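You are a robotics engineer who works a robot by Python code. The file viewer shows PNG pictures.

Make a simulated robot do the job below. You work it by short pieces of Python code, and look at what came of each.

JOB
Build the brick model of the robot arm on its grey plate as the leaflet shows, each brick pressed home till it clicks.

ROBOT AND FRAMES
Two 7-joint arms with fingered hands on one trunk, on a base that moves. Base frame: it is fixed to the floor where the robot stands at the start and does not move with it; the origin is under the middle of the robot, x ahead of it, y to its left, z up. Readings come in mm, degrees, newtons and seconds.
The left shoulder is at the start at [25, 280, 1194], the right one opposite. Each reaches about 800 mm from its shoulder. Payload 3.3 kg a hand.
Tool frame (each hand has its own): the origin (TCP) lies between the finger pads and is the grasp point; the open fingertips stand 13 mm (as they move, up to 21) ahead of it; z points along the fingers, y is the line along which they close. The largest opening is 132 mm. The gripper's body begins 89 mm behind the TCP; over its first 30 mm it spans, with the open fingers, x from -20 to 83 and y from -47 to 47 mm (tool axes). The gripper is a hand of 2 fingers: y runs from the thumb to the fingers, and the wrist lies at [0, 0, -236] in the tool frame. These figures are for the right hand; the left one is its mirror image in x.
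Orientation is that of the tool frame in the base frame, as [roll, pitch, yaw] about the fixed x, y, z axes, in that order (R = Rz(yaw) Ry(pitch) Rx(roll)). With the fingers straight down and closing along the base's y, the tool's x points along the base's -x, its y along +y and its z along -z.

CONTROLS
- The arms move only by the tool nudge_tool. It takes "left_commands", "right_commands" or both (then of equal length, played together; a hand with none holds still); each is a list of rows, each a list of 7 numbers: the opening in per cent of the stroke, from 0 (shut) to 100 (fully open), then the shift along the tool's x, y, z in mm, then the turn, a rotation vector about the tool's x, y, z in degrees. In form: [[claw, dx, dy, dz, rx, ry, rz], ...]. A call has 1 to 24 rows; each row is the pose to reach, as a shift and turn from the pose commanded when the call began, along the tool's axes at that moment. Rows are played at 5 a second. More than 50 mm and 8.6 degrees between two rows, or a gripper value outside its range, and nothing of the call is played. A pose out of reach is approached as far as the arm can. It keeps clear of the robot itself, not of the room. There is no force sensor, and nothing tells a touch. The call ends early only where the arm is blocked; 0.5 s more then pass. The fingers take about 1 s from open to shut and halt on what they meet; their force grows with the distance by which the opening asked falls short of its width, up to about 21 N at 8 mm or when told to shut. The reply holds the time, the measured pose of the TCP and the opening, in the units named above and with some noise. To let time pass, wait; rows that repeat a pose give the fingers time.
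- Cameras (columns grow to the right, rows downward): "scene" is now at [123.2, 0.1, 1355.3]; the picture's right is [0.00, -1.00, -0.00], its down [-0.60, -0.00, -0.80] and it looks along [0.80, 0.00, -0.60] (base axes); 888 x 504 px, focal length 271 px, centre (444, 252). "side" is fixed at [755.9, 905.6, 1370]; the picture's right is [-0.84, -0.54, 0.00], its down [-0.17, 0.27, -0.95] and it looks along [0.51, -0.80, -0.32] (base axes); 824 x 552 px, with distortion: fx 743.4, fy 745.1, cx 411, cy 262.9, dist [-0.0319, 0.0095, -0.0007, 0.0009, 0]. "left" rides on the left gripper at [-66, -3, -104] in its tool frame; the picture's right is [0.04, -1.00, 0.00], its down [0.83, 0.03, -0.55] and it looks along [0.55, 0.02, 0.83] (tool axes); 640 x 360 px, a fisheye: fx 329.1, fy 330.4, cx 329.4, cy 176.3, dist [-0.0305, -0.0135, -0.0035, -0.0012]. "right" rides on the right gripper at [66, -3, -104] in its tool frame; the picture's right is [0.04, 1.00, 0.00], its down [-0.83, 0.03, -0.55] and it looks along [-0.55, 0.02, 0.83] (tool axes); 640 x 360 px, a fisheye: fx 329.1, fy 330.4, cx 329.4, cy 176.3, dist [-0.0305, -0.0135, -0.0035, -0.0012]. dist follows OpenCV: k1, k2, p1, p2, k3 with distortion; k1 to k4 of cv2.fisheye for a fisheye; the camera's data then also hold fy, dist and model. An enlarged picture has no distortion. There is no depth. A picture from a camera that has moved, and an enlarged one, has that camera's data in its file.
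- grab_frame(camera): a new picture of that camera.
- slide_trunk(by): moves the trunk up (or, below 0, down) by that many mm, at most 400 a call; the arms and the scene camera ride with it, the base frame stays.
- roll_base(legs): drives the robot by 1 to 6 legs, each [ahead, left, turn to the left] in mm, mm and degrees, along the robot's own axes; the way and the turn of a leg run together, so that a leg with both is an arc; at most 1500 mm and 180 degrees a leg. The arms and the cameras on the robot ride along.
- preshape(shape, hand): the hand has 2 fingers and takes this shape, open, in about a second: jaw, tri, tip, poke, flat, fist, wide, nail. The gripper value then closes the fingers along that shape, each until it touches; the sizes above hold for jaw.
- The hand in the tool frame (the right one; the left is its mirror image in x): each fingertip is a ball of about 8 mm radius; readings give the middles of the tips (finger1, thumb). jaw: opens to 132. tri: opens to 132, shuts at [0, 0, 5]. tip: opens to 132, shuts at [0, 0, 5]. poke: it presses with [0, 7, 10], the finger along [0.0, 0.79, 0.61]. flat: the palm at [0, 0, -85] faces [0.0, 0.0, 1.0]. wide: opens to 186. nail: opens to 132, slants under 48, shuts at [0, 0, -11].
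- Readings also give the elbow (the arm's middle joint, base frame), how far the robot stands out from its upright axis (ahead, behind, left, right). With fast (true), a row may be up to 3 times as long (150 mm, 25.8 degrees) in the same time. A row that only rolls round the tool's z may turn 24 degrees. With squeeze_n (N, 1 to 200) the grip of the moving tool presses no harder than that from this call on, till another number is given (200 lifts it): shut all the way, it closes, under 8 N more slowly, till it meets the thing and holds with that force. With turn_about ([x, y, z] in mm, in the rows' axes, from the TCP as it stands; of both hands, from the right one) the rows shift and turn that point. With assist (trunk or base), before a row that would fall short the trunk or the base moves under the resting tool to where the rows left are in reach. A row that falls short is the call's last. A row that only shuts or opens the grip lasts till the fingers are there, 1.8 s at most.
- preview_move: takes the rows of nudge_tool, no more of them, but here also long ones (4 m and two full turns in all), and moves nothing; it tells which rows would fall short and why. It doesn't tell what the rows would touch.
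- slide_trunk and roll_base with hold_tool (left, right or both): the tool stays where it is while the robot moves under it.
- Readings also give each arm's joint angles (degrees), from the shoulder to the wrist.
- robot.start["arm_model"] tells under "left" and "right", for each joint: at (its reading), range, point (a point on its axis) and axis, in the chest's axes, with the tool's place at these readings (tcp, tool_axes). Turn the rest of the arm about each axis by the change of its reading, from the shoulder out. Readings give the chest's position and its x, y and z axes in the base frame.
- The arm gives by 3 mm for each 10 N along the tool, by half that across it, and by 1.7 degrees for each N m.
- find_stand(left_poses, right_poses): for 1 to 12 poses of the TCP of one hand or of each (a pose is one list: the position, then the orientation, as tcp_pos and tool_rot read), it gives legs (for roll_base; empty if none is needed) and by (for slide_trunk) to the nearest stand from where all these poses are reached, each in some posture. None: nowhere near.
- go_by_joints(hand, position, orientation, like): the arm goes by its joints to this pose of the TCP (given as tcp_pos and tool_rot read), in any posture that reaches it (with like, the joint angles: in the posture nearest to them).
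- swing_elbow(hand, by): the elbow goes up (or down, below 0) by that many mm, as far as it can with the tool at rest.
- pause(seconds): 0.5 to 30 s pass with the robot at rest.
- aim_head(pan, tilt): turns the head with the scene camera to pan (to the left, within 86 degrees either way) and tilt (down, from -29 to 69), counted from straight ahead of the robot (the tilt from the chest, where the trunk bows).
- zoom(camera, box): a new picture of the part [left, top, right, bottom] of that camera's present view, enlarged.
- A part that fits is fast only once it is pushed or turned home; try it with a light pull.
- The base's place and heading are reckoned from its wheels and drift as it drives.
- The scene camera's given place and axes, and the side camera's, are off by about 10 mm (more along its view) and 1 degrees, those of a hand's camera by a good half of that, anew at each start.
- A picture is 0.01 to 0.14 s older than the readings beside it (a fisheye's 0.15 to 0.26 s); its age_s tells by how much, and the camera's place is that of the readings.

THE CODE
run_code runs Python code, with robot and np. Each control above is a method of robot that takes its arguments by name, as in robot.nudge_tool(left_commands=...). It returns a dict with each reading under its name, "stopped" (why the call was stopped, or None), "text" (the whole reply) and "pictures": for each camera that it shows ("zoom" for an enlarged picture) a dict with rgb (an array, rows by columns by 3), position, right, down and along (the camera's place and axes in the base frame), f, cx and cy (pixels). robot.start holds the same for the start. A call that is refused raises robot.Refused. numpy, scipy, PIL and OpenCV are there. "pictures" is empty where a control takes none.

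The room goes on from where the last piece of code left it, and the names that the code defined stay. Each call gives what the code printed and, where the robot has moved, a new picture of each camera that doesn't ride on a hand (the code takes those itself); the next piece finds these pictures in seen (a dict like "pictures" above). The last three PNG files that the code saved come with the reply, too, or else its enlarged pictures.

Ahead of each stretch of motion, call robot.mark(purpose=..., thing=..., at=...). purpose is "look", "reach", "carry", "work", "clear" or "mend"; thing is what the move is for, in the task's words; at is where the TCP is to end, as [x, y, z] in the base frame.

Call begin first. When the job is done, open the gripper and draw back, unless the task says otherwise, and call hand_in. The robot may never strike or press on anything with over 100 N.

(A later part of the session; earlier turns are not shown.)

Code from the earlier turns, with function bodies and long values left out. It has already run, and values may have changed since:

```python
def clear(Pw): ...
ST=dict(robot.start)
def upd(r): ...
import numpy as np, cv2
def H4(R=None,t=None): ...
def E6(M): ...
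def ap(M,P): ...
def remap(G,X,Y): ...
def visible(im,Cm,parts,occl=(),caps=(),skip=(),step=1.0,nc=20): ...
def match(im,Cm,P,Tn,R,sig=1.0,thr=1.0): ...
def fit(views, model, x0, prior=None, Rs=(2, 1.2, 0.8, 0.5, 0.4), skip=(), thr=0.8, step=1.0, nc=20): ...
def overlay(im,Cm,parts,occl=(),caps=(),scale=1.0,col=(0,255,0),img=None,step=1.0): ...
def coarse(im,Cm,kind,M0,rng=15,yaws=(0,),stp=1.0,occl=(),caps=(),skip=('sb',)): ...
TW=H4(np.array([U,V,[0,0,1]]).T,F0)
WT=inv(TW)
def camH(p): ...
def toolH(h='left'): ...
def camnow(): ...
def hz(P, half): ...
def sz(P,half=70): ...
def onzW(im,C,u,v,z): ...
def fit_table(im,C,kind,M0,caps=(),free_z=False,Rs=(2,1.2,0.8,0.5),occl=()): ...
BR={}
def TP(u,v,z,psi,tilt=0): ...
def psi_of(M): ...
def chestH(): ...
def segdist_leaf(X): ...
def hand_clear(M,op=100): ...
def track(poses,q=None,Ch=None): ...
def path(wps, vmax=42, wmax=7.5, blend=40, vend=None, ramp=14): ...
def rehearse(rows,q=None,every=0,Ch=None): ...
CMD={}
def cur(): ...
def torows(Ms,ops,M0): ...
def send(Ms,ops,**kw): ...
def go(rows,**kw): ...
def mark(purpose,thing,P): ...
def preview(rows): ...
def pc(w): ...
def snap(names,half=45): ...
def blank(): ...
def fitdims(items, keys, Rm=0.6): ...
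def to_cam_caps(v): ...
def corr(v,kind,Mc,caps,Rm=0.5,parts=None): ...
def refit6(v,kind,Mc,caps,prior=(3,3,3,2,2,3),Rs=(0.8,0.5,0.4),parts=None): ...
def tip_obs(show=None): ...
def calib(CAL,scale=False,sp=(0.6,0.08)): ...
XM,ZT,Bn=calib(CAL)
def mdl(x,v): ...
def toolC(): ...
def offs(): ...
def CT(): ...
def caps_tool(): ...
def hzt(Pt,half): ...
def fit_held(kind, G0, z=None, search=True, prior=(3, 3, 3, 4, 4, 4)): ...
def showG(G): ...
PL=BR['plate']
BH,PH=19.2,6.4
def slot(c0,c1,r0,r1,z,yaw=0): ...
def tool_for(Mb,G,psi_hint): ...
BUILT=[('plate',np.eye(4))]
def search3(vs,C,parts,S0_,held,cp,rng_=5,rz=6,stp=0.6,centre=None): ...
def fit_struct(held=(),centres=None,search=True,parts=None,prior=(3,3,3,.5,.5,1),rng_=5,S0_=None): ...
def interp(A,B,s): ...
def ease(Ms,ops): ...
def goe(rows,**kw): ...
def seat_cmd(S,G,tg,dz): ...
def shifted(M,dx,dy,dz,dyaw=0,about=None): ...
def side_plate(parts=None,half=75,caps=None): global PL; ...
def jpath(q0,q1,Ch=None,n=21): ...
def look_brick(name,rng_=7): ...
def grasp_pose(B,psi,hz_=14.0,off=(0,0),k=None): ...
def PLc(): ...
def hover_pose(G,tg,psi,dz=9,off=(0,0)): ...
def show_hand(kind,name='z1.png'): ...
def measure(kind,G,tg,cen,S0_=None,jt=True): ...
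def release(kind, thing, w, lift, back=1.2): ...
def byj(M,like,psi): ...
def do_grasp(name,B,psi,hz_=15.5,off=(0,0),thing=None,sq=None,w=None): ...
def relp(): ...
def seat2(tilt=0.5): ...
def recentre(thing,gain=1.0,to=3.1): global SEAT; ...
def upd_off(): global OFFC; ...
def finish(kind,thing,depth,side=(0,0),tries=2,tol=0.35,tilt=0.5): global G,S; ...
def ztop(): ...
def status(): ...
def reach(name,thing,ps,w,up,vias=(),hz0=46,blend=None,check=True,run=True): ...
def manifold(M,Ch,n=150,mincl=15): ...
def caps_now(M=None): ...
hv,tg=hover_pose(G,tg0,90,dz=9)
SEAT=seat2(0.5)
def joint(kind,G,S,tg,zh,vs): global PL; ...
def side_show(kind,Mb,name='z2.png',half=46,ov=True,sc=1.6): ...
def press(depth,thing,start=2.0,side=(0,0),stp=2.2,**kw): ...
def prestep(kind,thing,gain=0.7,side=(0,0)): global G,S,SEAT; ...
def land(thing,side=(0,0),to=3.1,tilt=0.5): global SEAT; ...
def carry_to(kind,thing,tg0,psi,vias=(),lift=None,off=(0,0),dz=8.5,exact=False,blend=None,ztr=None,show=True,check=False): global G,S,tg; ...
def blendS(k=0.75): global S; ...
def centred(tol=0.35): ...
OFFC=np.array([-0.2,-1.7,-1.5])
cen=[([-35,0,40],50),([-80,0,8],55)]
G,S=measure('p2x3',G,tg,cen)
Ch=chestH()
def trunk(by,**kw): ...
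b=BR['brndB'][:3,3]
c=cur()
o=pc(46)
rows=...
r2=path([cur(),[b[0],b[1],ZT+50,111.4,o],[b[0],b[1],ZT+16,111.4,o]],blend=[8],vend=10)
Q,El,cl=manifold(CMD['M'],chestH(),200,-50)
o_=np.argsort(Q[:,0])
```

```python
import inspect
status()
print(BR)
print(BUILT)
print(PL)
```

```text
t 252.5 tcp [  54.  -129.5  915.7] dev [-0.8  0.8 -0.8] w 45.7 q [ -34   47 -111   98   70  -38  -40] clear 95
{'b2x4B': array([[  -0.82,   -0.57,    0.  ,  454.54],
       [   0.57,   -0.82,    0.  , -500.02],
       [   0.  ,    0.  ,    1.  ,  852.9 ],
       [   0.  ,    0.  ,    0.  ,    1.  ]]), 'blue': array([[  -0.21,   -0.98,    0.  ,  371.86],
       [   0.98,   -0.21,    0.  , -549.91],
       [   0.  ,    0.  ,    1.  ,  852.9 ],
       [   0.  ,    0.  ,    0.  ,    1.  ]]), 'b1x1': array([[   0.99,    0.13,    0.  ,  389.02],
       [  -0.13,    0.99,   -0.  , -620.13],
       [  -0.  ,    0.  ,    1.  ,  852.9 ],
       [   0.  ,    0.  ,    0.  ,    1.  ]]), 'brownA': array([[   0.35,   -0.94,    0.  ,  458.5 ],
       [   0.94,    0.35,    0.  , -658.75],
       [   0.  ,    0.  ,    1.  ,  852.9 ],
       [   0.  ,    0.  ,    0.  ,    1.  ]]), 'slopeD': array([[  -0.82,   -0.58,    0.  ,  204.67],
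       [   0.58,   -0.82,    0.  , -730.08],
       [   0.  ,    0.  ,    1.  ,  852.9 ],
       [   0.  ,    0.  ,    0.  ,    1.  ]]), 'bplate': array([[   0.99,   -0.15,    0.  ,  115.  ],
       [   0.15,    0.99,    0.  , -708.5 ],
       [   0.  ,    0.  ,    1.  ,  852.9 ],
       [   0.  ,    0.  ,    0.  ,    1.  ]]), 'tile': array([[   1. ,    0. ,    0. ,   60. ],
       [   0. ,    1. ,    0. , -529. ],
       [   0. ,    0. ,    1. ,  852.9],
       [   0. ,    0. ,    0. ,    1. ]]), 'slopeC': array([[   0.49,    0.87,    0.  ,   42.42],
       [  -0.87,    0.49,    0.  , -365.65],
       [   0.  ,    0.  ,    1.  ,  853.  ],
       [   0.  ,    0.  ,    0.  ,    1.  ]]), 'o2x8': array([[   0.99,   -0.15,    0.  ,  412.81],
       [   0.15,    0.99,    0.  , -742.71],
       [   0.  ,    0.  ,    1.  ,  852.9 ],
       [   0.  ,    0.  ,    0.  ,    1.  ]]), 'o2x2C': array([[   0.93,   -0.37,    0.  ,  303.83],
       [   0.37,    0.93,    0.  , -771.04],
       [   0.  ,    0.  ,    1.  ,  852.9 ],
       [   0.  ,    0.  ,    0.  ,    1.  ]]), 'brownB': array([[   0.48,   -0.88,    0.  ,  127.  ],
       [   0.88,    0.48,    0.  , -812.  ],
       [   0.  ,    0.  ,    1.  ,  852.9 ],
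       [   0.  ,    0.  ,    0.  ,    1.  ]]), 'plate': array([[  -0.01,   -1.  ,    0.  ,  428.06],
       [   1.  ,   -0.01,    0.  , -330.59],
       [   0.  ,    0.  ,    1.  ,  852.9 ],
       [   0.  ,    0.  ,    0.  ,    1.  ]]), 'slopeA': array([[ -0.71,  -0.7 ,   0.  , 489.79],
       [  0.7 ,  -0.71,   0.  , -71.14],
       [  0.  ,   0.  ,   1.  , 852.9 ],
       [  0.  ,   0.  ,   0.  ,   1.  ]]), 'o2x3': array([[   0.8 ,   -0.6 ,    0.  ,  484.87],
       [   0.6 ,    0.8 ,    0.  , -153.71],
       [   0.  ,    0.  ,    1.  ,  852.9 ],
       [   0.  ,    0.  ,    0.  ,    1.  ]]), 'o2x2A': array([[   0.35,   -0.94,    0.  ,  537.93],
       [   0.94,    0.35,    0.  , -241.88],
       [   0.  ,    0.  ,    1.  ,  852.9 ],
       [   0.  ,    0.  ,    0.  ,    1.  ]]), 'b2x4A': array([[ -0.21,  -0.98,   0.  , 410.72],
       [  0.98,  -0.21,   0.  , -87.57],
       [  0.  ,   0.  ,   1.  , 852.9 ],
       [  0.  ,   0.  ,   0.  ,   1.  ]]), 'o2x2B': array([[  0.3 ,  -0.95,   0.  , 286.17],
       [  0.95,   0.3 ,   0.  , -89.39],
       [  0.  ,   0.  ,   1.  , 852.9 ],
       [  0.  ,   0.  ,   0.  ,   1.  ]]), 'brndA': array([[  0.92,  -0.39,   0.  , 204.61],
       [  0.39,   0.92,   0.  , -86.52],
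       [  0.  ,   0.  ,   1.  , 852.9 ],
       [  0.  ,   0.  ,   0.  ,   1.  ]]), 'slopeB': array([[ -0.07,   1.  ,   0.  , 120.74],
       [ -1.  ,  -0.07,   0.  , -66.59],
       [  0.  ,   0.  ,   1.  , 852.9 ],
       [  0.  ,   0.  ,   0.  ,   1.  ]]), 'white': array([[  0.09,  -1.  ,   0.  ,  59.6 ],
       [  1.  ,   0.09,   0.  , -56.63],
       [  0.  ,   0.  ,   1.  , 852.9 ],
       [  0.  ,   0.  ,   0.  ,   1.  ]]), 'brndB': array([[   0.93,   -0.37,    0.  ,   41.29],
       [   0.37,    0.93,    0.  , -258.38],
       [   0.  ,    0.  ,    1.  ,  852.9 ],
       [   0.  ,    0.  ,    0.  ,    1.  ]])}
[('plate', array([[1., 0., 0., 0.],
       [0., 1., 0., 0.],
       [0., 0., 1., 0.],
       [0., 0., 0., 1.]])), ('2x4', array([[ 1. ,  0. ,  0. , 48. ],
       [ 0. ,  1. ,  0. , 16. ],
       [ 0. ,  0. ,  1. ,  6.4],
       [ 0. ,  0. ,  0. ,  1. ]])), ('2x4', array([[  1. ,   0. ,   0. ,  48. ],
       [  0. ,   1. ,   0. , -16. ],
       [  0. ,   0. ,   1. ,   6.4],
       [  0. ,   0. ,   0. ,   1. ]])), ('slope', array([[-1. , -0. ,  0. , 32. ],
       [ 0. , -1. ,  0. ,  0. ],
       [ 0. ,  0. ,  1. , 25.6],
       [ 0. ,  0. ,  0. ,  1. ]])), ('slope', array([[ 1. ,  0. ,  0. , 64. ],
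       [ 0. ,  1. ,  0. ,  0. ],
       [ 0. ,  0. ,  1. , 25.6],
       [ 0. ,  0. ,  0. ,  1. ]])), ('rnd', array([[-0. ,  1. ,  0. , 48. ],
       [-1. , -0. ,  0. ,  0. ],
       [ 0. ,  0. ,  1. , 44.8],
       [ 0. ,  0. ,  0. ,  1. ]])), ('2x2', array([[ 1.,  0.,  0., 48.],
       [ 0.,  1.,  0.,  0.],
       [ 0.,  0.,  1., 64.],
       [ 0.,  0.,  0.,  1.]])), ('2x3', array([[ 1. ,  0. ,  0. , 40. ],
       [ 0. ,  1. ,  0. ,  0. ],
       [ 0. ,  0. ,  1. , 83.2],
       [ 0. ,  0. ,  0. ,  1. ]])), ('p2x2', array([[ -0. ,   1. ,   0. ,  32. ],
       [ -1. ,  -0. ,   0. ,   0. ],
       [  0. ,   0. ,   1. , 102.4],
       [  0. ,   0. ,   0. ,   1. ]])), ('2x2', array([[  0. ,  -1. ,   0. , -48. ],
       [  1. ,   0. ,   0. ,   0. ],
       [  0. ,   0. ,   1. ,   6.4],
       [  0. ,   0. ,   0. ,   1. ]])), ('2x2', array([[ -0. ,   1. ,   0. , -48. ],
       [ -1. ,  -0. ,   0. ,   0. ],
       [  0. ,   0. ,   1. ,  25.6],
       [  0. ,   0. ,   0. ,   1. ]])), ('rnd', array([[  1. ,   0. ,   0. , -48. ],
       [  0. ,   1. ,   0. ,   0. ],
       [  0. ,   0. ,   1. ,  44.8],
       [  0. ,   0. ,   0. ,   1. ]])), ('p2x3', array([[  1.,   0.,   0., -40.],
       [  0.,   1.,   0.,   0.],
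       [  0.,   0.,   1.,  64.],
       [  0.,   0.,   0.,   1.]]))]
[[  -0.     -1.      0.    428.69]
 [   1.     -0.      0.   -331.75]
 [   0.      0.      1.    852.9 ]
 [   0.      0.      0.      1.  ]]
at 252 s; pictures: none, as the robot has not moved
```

```python
import os
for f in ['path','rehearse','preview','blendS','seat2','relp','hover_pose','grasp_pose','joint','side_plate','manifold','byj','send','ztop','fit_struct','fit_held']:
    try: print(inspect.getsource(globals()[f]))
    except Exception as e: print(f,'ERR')
from PIL import Image
a=robot.grab_frame(camera='side')['pictures']['side']['rgb'];Image.fromarray(a).save('z1.png')
a=robot.grab_frame(camera='scene')['pictures']['scene']['rgb'];Image.fromarray(a).save('z2.png')
a=robot.grab_frame(camera='left')['pictures']['left']['rgb'];Image.fromarray(a).save('z3.png')
```

```text
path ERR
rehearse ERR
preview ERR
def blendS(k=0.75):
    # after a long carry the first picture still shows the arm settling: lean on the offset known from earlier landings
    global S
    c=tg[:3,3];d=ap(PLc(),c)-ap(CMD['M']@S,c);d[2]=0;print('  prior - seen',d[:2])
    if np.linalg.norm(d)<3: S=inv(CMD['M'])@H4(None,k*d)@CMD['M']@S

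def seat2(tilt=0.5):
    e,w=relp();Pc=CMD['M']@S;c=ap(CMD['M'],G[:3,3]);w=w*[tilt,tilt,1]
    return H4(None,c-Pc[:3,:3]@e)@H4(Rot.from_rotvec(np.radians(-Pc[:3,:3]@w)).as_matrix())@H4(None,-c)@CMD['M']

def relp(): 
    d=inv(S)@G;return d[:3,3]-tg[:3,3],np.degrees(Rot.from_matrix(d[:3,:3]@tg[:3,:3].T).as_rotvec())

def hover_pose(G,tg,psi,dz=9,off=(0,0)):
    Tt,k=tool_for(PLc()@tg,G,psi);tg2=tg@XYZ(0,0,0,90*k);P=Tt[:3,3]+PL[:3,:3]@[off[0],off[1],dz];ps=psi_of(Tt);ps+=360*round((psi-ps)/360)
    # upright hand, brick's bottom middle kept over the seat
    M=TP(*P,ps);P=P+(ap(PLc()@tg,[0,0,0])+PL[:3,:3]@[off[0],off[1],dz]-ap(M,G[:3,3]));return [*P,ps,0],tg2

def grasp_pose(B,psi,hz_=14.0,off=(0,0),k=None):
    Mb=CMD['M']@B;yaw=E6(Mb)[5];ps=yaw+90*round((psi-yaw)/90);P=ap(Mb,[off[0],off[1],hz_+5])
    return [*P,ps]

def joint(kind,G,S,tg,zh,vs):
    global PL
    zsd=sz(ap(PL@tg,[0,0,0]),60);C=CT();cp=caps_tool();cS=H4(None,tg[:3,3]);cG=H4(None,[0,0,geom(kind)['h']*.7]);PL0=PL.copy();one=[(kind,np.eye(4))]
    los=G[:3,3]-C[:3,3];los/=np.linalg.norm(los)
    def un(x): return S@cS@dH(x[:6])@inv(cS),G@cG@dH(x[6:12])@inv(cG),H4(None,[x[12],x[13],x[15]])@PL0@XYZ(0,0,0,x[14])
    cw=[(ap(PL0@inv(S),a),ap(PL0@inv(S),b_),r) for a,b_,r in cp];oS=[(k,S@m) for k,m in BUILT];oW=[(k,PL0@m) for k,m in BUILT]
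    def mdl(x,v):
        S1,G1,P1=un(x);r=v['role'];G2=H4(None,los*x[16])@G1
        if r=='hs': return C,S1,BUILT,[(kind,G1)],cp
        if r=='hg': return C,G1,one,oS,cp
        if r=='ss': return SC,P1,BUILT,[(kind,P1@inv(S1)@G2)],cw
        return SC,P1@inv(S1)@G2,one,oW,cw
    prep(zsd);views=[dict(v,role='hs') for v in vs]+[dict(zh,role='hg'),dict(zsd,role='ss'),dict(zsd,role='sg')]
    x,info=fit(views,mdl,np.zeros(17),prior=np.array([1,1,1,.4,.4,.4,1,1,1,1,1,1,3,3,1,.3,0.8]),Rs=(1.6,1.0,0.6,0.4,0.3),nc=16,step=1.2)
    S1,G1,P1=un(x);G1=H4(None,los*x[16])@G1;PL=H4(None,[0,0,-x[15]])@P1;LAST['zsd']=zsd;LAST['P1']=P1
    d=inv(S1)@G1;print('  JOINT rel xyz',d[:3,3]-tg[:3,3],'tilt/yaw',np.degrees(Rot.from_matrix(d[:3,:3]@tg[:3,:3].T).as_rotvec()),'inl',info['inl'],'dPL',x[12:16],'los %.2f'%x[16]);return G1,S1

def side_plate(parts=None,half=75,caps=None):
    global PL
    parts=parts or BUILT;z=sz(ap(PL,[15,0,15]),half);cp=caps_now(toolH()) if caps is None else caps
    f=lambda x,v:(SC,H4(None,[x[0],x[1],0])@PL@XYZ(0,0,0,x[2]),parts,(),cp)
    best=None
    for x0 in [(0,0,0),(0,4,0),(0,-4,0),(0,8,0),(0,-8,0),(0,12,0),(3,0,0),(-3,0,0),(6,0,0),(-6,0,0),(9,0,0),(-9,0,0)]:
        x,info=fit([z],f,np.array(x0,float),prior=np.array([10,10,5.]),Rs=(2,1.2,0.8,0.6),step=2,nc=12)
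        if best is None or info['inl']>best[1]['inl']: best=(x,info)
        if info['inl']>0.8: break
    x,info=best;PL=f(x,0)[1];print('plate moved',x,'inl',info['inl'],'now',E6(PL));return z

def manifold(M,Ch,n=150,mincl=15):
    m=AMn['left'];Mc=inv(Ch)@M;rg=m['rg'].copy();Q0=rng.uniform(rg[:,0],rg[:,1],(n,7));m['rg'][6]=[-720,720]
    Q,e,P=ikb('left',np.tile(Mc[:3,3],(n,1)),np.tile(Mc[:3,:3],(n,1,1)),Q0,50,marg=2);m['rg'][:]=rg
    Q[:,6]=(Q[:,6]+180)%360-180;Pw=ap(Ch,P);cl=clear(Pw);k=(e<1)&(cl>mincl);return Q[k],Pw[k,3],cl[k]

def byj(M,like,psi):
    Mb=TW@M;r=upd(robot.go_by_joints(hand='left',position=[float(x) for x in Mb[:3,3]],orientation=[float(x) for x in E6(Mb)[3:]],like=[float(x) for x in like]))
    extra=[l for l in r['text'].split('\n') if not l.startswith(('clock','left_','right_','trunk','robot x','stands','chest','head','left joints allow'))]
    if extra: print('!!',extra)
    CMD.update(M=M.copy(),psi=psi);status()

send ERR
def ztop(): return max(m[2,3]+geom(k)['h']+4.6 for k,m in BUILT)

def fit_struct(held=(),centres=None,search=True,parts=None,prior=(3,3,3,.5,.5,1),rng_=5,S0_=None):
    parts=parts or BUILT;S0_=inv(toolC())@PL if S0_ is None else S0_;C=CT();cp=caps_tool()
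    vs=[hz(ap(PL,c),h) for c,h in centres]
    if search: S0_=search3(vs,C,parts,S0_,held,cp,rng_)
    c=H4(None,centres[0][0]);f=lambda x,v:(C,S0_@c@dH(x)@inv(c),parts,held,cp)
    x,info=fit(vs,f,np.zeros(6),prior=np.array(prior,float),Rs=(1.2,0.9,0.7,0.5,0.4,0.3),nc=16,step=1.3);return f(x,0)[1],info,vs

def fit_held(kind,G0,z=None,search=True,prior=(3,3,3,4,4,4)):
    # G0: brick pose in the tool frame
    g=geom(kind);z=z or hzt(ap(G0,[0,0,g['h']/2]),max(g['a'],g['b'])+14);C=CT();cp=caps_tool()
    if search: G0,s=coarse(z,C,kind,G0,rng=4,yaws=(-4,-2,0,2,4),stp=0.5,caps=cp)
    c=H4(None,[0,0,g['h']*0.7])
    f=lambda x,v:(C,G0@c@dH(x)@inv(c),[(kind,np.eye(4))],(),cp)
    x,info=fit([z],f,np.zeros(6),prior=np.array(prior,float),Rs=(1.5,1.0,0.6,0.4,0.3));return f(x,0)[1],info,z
at 252 s; pictures: z1.png, z2.png, z3.png
```

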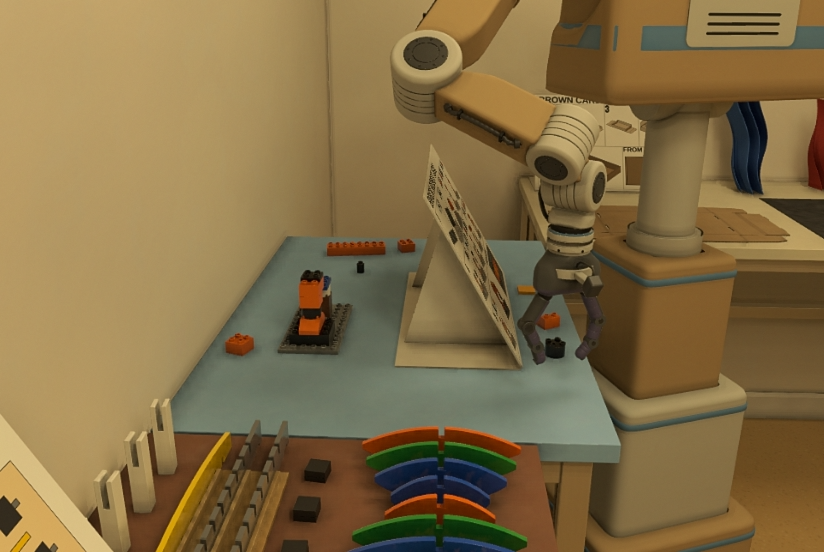

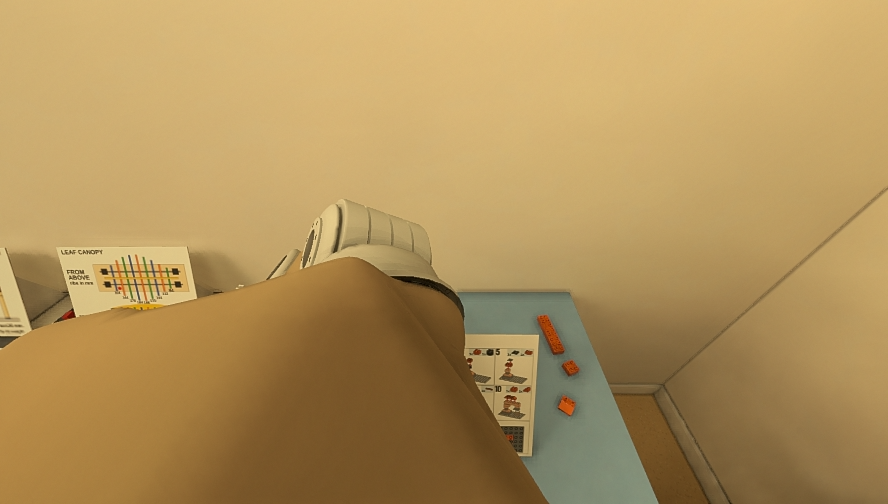

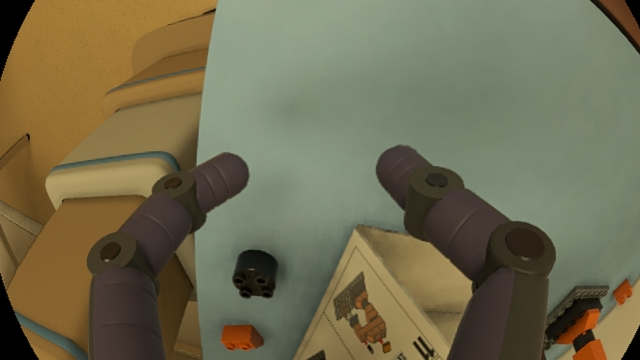

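```python
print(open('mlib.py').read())
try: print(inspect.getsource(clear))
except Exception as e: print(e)
b=BR['brndB'][:3,3]+OFFC*[1,1,0];c=cur();o=pc(46);print(c)
rows=path([c,[b[0],b[1]+25,ZT+55,111.4,o],[b[0],b[1],ZT+42,111.4,o]],blend=20,vend=8);q=rehearse(rows,every=1)
print(preview(rows))
blank()
```

```text
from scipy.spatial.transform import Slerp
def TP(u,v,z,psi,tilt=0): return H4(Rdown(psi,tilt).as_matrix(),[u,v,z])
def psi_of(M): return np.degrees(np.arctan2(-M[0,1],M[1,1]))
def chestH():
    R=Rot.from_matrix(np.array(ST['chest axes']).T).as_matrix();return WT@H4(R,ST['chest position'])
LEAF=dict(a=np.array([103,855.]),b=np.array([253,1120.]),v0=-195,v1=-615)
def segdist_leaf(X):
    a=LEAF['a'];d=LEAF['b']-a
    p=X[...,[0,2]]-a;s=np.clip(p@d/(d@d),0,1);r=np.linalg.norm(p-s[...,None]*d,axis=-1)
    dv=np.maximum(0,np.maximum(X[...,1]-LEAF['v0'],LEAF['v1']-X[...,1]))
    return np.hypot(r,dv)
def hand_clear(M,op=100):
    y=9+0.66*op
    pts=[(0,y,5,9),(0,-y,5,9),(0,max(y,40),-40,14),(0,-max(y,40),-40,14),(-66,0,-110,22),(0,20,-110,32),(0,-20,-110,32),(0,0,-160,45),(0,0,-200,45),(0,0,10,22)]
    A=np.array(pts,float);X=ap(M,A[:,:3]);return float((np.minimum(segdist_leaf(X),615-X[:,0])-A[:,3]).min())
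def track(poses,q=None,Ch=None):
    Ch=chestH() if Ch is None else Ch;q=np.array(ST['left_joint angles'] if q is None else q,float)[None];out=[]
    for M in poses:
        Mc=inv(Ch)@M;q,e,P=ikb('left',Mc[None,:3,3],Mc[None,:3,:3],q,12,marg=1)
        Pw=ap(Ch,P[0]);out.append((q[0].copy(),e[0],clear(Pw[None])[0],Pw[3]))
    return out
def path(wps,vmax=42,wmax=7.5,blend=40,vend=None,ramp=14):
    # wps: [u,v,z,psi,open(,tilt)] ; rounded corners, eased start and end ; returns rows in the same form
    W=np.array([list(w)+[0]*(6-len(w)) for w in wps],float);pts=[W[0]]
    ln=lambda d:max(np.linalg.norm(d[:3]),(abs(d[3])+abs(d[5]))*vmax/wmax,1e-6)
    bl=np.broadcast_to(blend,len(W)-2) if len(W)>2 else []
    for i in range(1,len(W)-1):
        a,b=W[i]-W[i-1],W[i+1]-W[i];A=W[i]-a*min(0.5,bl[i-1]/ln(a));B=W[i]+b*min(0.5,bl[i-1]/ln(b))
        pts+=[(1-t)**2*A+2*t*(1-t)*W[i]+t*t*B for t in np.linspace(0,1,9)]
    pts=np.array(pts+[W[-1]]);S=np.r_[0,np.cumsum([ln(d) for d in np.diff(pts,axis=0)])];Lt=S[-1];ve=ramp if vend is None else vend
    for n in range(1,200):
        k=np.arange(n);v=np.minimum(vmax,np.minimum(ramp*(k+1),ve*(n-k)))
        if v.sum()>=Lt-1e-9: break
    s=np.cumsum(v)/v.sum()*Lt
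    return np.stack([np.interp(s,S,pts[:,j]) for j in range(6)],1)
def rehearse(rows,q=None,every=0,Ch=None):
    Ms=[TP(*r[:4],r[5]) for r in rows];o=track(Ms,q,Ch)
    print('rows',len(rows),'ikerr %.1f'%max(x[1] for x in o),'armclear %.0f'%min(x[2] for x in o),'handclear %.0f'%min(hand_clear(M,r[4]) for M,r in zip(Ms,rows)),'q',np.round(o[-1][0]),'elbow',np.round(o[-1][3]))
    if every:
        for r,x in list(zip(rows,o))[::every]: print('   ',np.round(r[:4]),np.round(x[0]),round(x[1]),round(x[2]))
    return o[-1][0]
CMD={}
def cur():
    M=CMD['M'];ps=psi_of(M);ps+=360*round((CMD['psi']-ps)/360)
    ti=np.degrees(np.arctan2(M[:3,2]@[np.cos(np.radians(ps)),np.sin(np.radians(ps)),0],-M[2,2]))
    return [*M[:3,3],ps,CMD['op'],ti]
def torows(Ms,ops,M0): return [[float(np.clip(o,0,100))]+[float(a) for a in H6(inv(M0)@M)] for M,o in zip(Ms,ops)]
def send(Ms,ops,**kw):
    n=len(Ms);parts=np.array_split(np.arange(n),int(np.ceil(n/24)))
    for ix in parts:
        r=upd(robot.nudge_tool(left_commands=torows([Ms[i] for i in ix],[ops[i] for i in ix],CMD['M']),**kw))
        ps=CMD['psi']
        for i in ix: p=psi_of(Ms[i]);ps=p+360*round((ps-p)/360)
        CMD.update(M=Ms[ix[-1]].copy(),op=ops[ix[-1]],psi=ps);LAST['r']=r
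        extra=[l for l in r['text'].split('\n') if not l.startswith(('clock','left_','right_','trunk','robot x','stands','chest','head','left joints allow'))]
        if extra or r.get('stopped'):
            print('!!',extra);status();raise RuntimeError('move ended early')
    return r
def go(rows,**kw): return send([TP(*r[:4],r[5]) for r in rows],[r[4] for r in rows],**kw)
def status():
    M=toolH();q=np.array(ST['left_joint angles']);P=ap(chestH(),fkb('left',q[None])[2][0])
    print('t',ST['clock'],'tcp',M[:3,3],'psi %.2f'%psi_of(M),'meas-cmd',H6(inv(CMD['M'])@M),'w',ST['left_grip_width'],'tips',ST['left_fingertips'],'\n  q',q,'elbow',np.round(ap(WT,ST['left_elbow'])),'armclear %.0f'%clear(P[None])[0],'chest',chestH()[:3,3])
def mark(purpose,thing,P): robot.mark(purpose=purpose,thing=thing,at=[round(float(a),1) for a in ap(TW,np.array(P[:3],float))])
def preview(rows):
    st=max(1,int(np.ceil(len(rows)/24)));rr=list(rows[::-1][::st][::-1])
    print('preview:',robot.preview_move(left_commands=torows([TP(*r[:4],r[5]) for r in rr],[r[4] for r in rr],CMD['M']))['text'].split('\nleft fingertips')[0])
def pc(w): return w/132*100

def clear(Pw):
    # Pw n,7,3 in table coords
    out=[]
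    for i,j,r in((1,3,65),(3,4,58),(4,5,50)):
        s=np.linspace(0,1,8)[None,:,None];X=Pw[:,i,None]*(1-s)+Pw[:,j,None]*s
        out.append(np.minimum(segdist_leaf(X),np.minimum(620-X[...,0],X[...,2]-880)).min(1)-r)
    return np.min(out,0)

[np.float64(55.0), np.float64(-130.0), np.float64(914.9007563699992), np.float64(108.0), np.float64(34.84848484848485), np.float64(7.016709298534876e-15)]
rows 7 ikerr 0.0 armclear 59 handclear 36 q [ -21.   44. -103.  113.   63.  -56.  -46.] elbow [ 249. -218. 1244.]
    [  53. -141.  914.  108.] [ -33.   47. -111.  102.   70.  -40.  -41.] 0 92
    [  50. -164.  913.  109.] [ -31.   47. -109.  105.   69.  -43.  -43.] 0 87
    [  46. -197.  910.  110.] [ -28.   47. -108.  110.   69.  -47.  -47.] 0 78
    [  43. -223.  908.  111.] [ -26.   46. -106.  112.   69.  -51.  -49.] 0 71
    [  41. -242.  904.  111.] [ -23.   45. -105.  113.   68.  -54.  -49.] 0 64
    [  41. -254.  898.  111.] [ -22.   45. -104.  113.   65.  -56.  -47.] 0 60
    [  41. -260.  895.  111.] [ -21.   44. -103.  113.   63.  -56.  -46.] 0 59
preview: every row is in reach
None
at 252 s; pictures: scene, side
```

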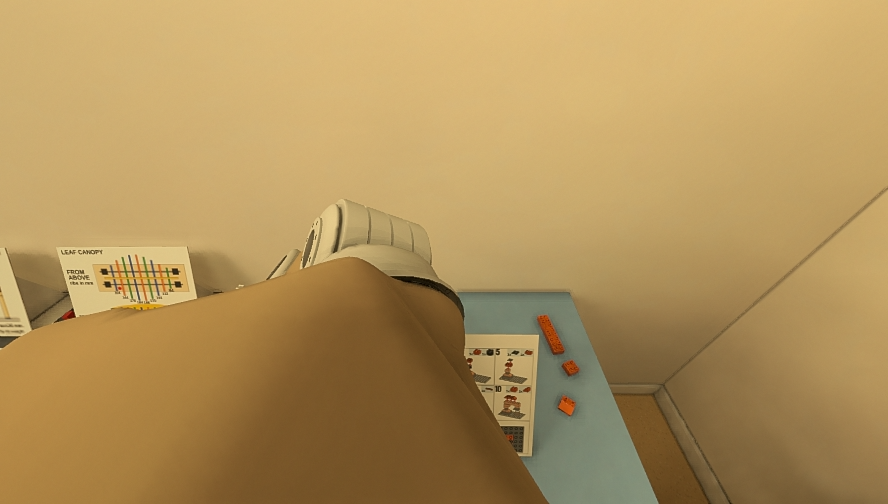

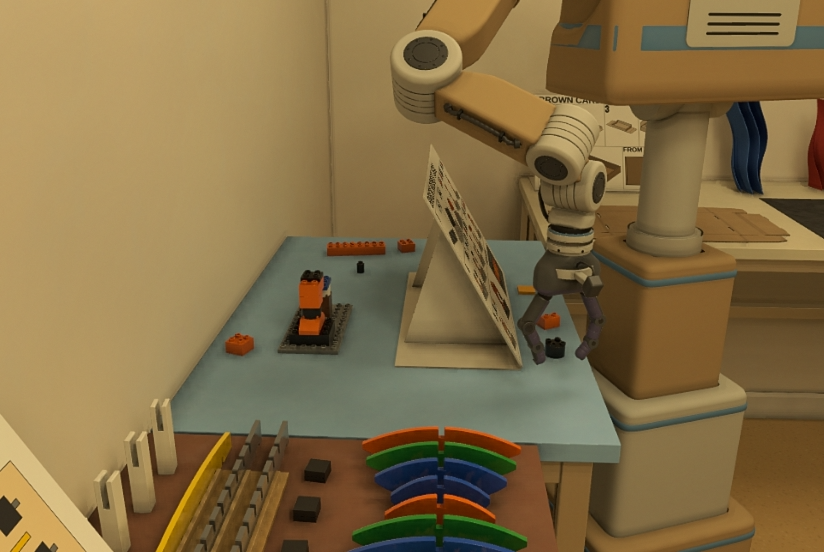

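```python
mark('reach','second black round brick',[b[0],b[1],ZT+20]);goe(rows);status();B=look_brick('brndB')
```

```text
t 254.6 tcp [  41.  -259.5  895.5] dev [-0.6 -0.2 -0.6] w 45.7 q [ -23   44 -102  113   63  -56  -47] clear 61
brndB inl 0.85 352 by cmd [  42.44 -257.46  851.41   -0.49   -0.03   21.46] stored [  41.29 -258.38  852.9    21.41]
at 255 s; pictures: scene, side, z1.png
```

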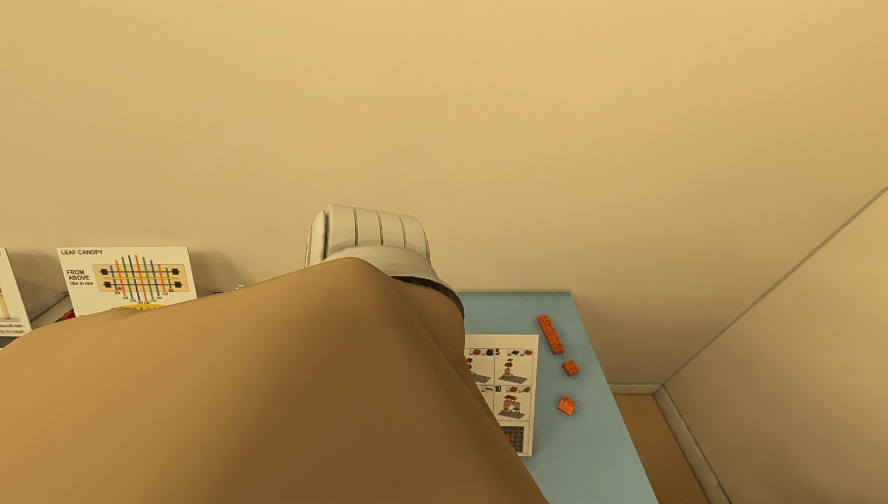

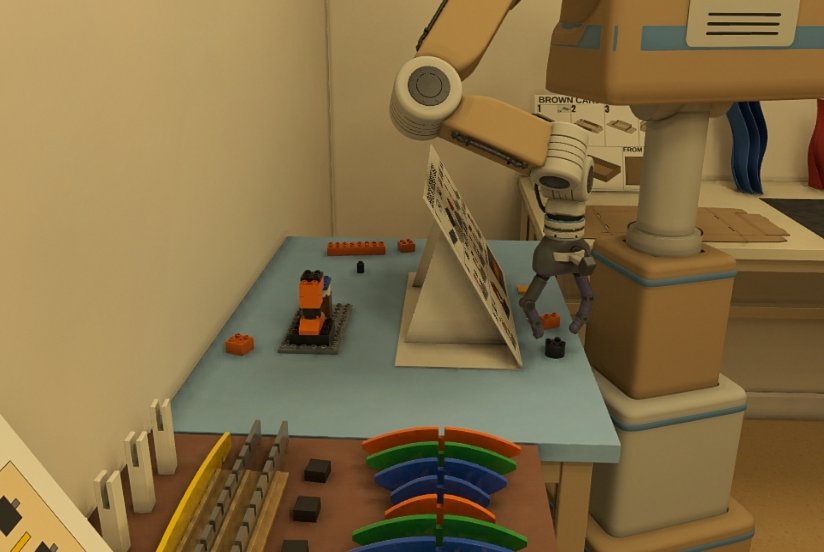

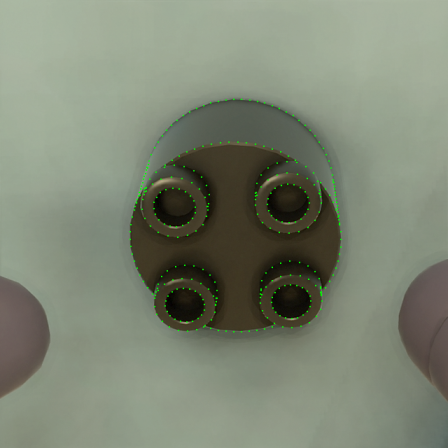

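```python
G=do_grasp('brndB',B,111.4,hz_=14,thing='second black round brick')
cen=[([-40,0,62],50),([-80,0,8],55)]
tg0=slot(8,9,2,3,PH+3*BH+PH)
hv,tg=hover_pose(G,tg0,90,dz=8.5);print(hv)
c=cur()
w=[c,[c[0],c[1],ZT+70,c[3],0],[55,-110,ZT+85,108,0],[375,-75,ZT+130,95,0],[428,-240,ZT+160,90,0],[hv[0],hv[1],ZT+158,hv[3],0],hv]
rows=path(w,blend=[20,70,80,80,16],vend=4.5);rehearse(rows,every=2);preview(rows)
```

```text
t 257.0 tcp [  42.1 -255.6  870.5] dev [-1.7 -0.4 -0.1] w 28.4 q [ -20   44 -101  107   53  -54  -36] clear 51
held pos [ 0.64 -1.02 17.67] tilt [-0.97  0.54 -0.08] 0.8 308
[np.float64(427.49821968869225), np.float64(-380.8055077116985), np.float64(947.9684027911741), np.float64(89.94115889943753), 0]
rows 26 ikerr 0.0 armclear 55 handclear 40 q [ -4.  88. -53.  93. -34.  -5. -18.] elbow [ 385. -278. 1421.]
    [  42. -257.  884.  111.] [ -21.   44. -102.  110.   58.  -56.  -42.] 0 55
    [  45. -222.  927.  111.] [ -27.   46. -107.  116.   76.  -50.  -56.] 0 75
    [  59. -143.  935.  109.] [ -34.   49. -112.  107.   75.  -39.  -46.] 0 101
    [ 124. -102.  948.  105.] [ -33.   60. -116.  103.   69.  -30.  -35.] 0 120
    [205. -94. 959. 102.] [ -29.   72. -118.  101.   61.  -21.  -26.] 0 85
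    [285. -85. 970.  99.] [ -25.   81. -118.   93.   54.  -10.  -17.] 0 94
    [362. -97. 984.  95.] [ -20.   89. -115.   86.   46.    2.  -12.] 0 128
    [ 403. -163.  999.   92.] [ -12.  101. -104.   94.   25.    6.  -17.] 0 142
    [ 422. -242. 1009.   91.] [ -7. 107. -87. 102.   5.   5. -18.] 0 145
    [ 428. -316. 1012.   90.] [ -5. 107. -70. 105. -14.   2. -15.] 0 136
    [ 428. -372. 1010.   90.] [ -3. 102. -56. 105. -30.  -1. -12.] 0 133
    [ 427. -381.  974.   90.] [ -4.  94. -53.  99. -33.  -4. -15.] 0 130
    [ 427. -381.  952.   90.] [ -4.  89. -53.  94. -34.  -5. -18.] 0 129
preview: every row is in reach
at 257 s; pictures: scene, side, z1.png
```

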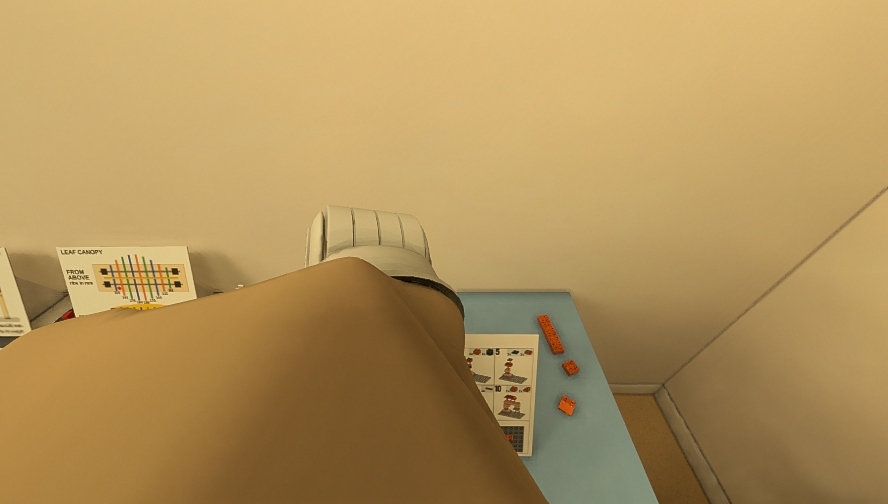

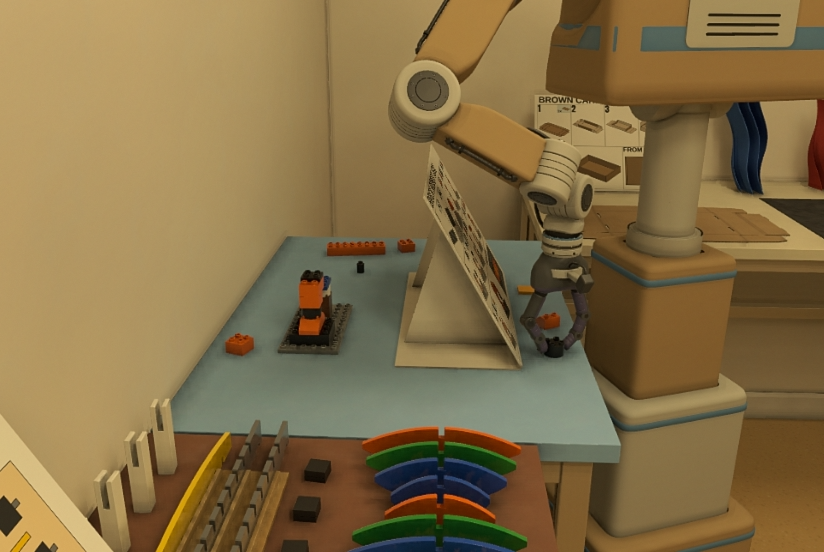

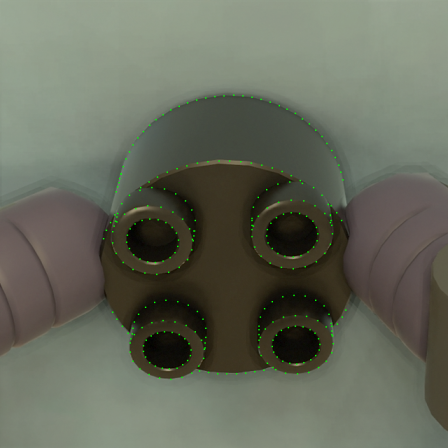

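```python
side_plate(caps=())
carry_to('rnd','second black round brick',tg0,90,vias=[(55,-110,ZT+85,108),(375,-75,ZT+130,95),(428,-240,ZT+160,90)],lift=ZT+70,blend=[20,70,80,80,16],ztr=ZT+158)
```

```text
plate moved [0.4  0.39 0.19] inl 0.82 now [ 429.09 -331.36  852.9     0.      0.     90.22]
rows 26 ikerr 0.0 armclear 55 handclear 40 q [ -4.  88. -53.  93. -34.  -5. -18.] elbow [ 385. -278. 1421.]
t 264.2 tcp [ 427.2 -379.1  948.7] dev [-1.3  0.8 -0.7] w 27.9 q [-31  89 -26  95 -33  -5 -18] clear 130
held pos [ 1.52 -1.14 17.81] tilt [-0.1   0.59 -0.22] 0.82 308 | struct 0.9 2138 by cmd [ 428.8  -334.22  852.16    0.19    0.47   90.09] hand-only rel [-0.35 -0.06  7.21]
  JOINT rel xyz [-0.05 -0.07  7.72] tilt/yaw [-0.1   0.1   0.27] inl 0.86 dPL [ 0.02 -0.07 -0.09  0.1 ] los -0.61
at 264 s; pictures: scene, side, z1.png
```

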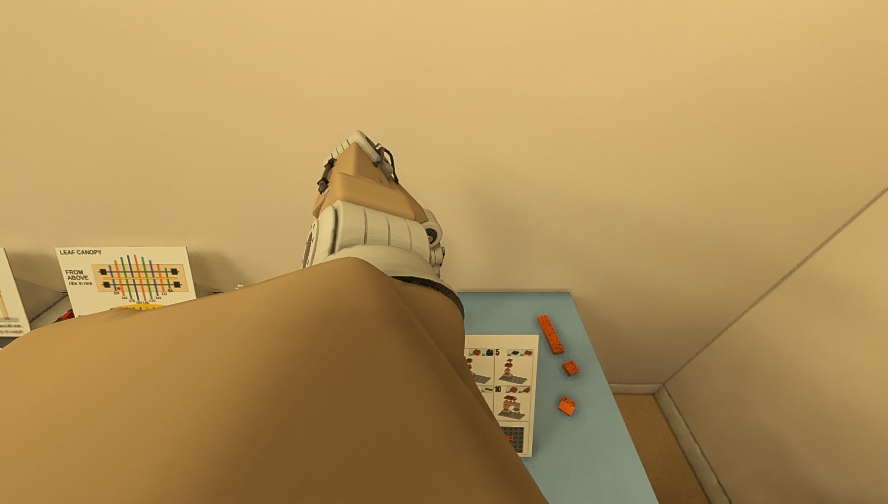

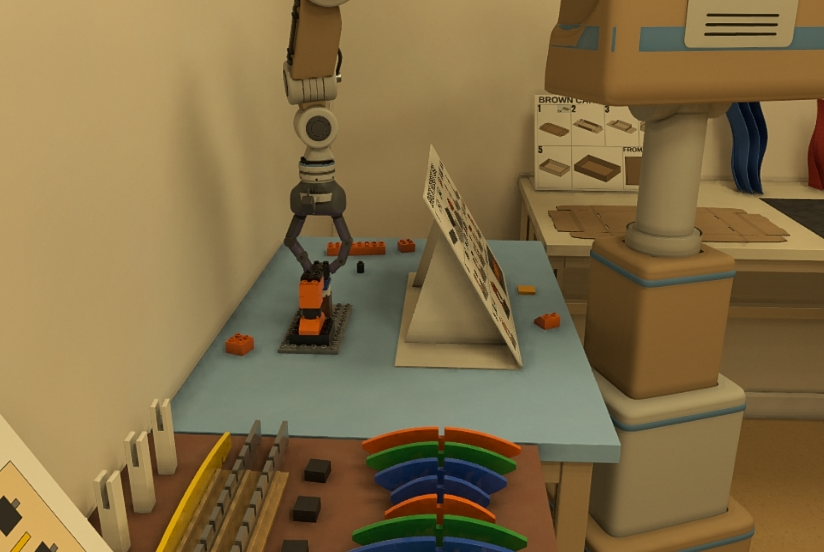

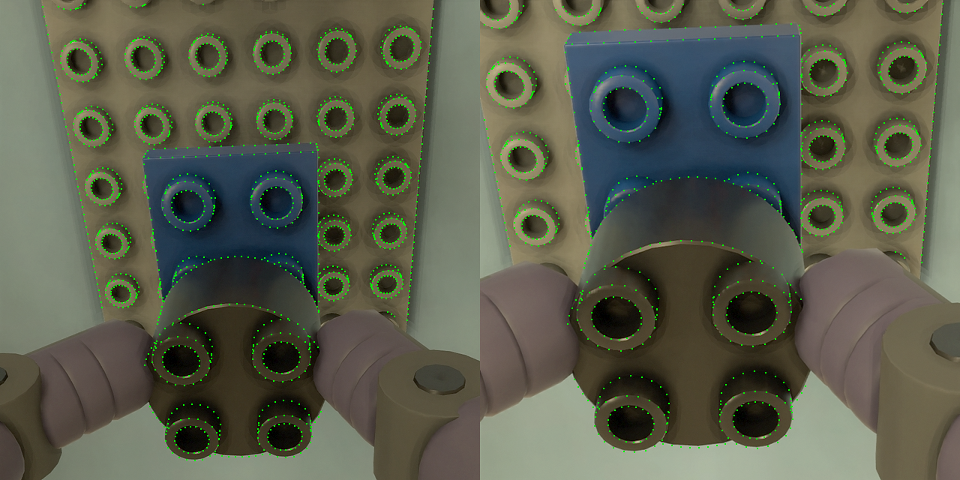

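```python
G,S=measure('rnd',G,tg,cen);status()
finish('rnd','second black round brick',6.3)
```

```text
held pos [ 1.55 -1.12 17.88] tilt [-0.09  0.61 -0.23] 0.8 308 | struct 0.9 2142 by cmd [ 428.8  -334.22  852.15    0.19    0.47   90.09] hand-only rel [-0.38 -0.05  7.15]
  JOINT rel xyz [-0.04 -0.06  7.71] tilt/yaw [-0.08  0.08  0.27] inl 0.85 dPL [ 0.  -0.   0.   0.1] los -0.68
t 264.2 tcp [ 427.2 -379.1  948.7] dev [-1.3  0.8 -0.7] w 27.9 q [-31  89 -26  95 -33  -5 -18] clear 130
t 265.7 tcp [ 427.2 -379.8  943.5] dev [-0.6  0.8 -0.1] w 27.9 q [-30  87 -26  94 -35  -6 -19] clear 128
held pos [ 1.49 -1.13 17.88] tilt [-0.07  0.4  -0.42] 0.81 307 | struct 0.9 2053 by cmd [ 428.79 -334.29  851.35    0.09    0.44   90.29] hand-only rel [-0.21  0.04  3.36]
  JOINT rel xyz [ 0.06 -0.    3.82] tilt/yaw [ 0.03 -0.12  0.01] inl 0.87 dPL [-0.19 -0.22 -0.12  0.07] los -0.54
t 267.4 tcp [ 428.2 -380.9  939.3] dev [ 0.4 -0.2 -5.3] w 28.1 q [-28  85 -25  92 -37  -6 -22] clear 128
held pos [ 1.36 -0.86 16.32] tilt [-0.13  0.75 -0.4 ] 0.8 304 | struct 0.9 2016 by cmd [ 428.46 -334.27  846.93    0.17    0.51   90.24] hand-only rel [-0.17  0.03 -0.12]
  JOINT rel xyz [-0.02  0.01  0.13] tilt/yaw [0.03 0.2  0.  ] inl 0.87 dPL [ 0.02 -0.19 -0.01  0.06] los -0.30
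at 267 s; pictures: scene, side, z2.png
```

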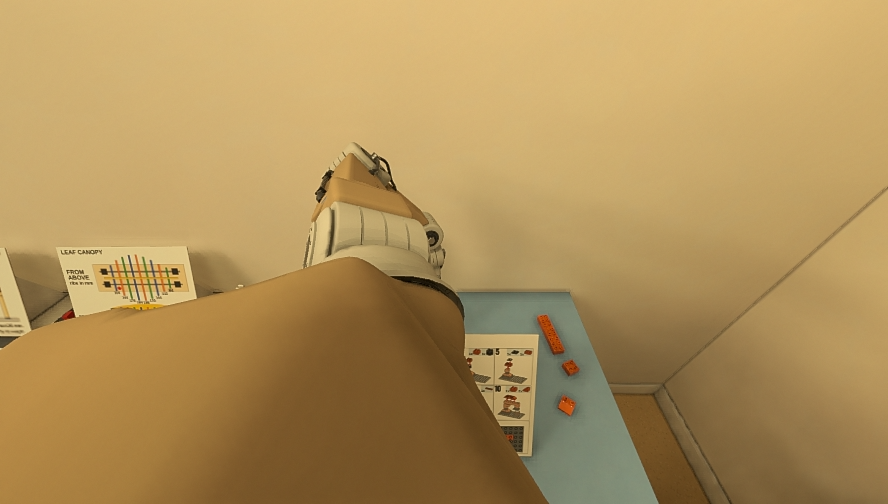

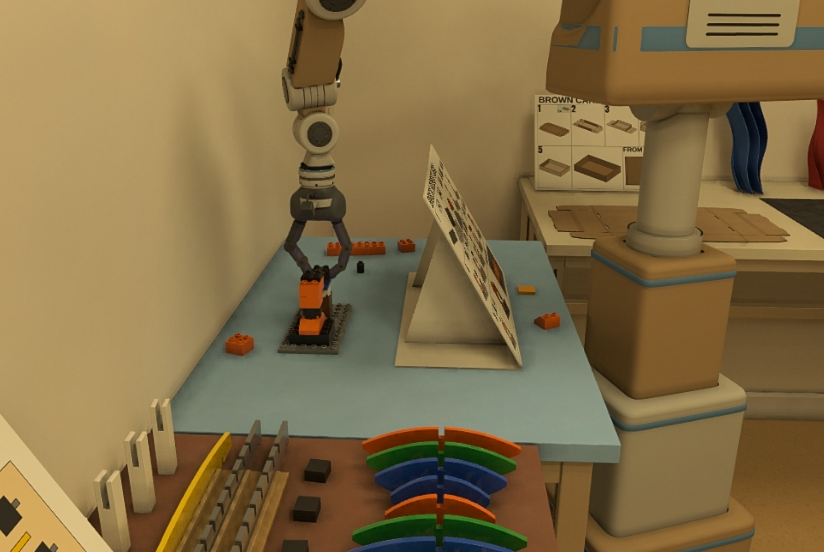

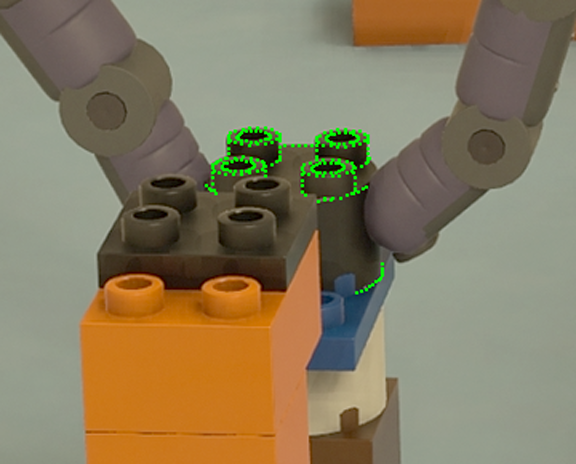

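```python
b=BR['o2x2A'][:3,3]+OFFC*[1,1,0];o=pc(46)
M0=shifted(SEAT,0,0,-1.2);c=[*M0[:3,3],90,o]
ChL=H4(None,[0,0,-110])@chestH()
for ps in (159.5,69.5):
    rows=path([c,[c[0],c[1],ZT+150,90,o],[500,-300,ZT+156,90+(ps-90)*0.6,o],[b[0],b[1],ZT+156,ps,o]],blend=[22,60],vend=10);q=rehearse(rows,every=3)
    r2=path([[b[0],b[1],ZT+46,ps,o],[b[0],b[1],ZT+16,ps,o]]);rehearse(r2,q,Ch=ChL)
    preview(rows)
blank()
```

```text
rows 14 ikerr 0.0 armclear 32 handclear 32 q [-20.  99. -66.  69.  -4.  29.  51.] elbow [ 386. -280. 1466.]
    [ 428. -380.  952.   90.] [-30.  89. -25.  94. -35.  -5. -18.] 0 129
    [ 448. -359. 1005.  101.] [-31. 107. -43. 100. -15.   5.   3.] 0 120
    [ 483. -318. 1008.  122.] [-27. 106. -53.  91. -10.  13.  20.] 0 87
    [ 515. -277. 1009.  143.] [-23. 102. -61.  79.  -7.  22.  37.] 0 55
    [ 535. -247. 1009.  158.] [-20.  99. -66.  70.  -4.  28.  50.] 0 35
rows 3 ikerr 0.0 armclear 32 handclear 32 q [-20.  92. -60.  63. -11.  29.  45.] elbow [ 383. -272. 1324.]
preview: every row is in reach
rows 9 ikerr 0.0 armclear 32 handclear 26 q [-37. 100. -57.  69.   5.  29. -32.] elbow [ 389. -292. 1466.]
    [ 428. -380.  951.   90.] [-30.  88. -25.  94. -35.  -5. -18.] 0 129
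    [ 463. -341. 1006.   84.] [-34. 108. -46.  96.  -9.   9. -15.] 0 107
    [ 523. -265. 1009.   73.] [-36. 103. -56.  76.   2.  24. -29.] 0 47
rows 3 ikerr 0.0 armclear 32 handclear 26 q [-39.  93. -44.  63.  -8.  29. -43.] elbow [ 384. -275. 1325.]
preview: every row is in reach
at 267 s; pictures: scene, side
```

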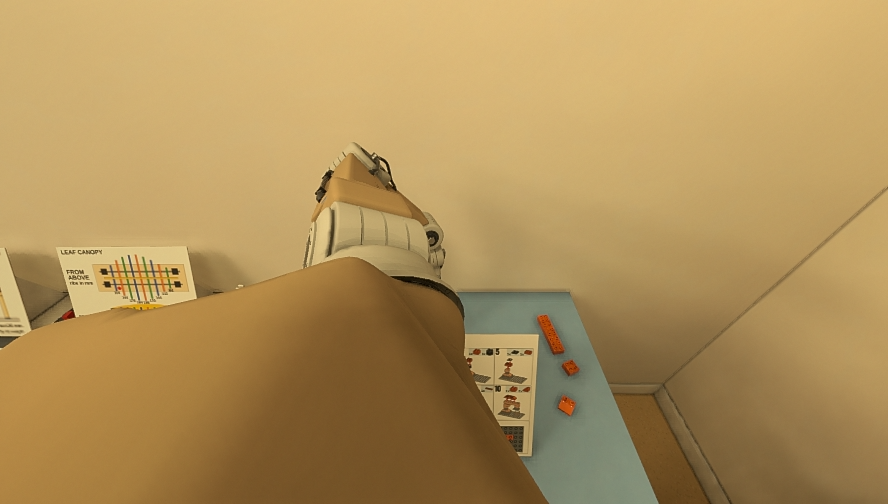

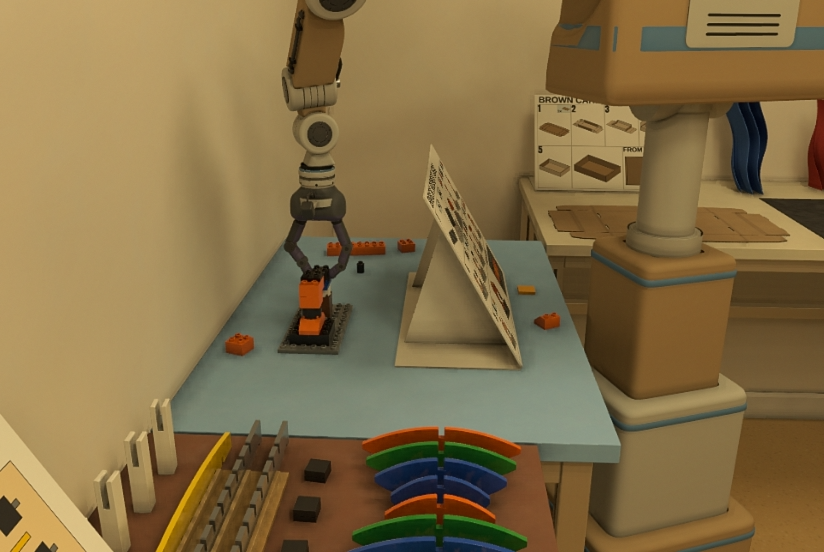

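```python
release('rnd','second black round brick',46,50)
c=cur();ps=159.5
rows=path([c,[c[0],c[1],ZT+150,90,o],[500,-300,ZT+156,90+(ps-90)*0.6,o],[b[0],b[1],ZT+156,ps,o]],blend=[22,60],vend=12)
mark('reach','orange 2x2 brick',[b[0],b[1],ZT+20]);go(rows);status()
trunk(-110)
B=look_brick('o2x2A')
```

```text
t 271.8 tcp [ 538.8 -243.7 1009.4] dev [ 1.  -0.3 -0.5] w 45.3 q [-17  99 -71  70  -2  29  52] clear 33
trunk [-625.0, 136.0] tool moved [  -1.8   -0.5 -110.2] chest [-160.53 -444.22 1343.7    -0.14    0.31  -70.19]
t 273.7 tcp [ 536.9 -243.2  899.2] dev [-0.9 -0.  -0.3] w 45.3 q [ -8  99 -76  70  -6  29  49] clear 33
o2x2A inl 0.86 405 by cmd [ 537.61 -244.61  851.33   -0.24    0.03   69.43] stored [ 537.93 -241.88  852.9    69.49]
at 274 s; pictures: scene, side, z1.png
```

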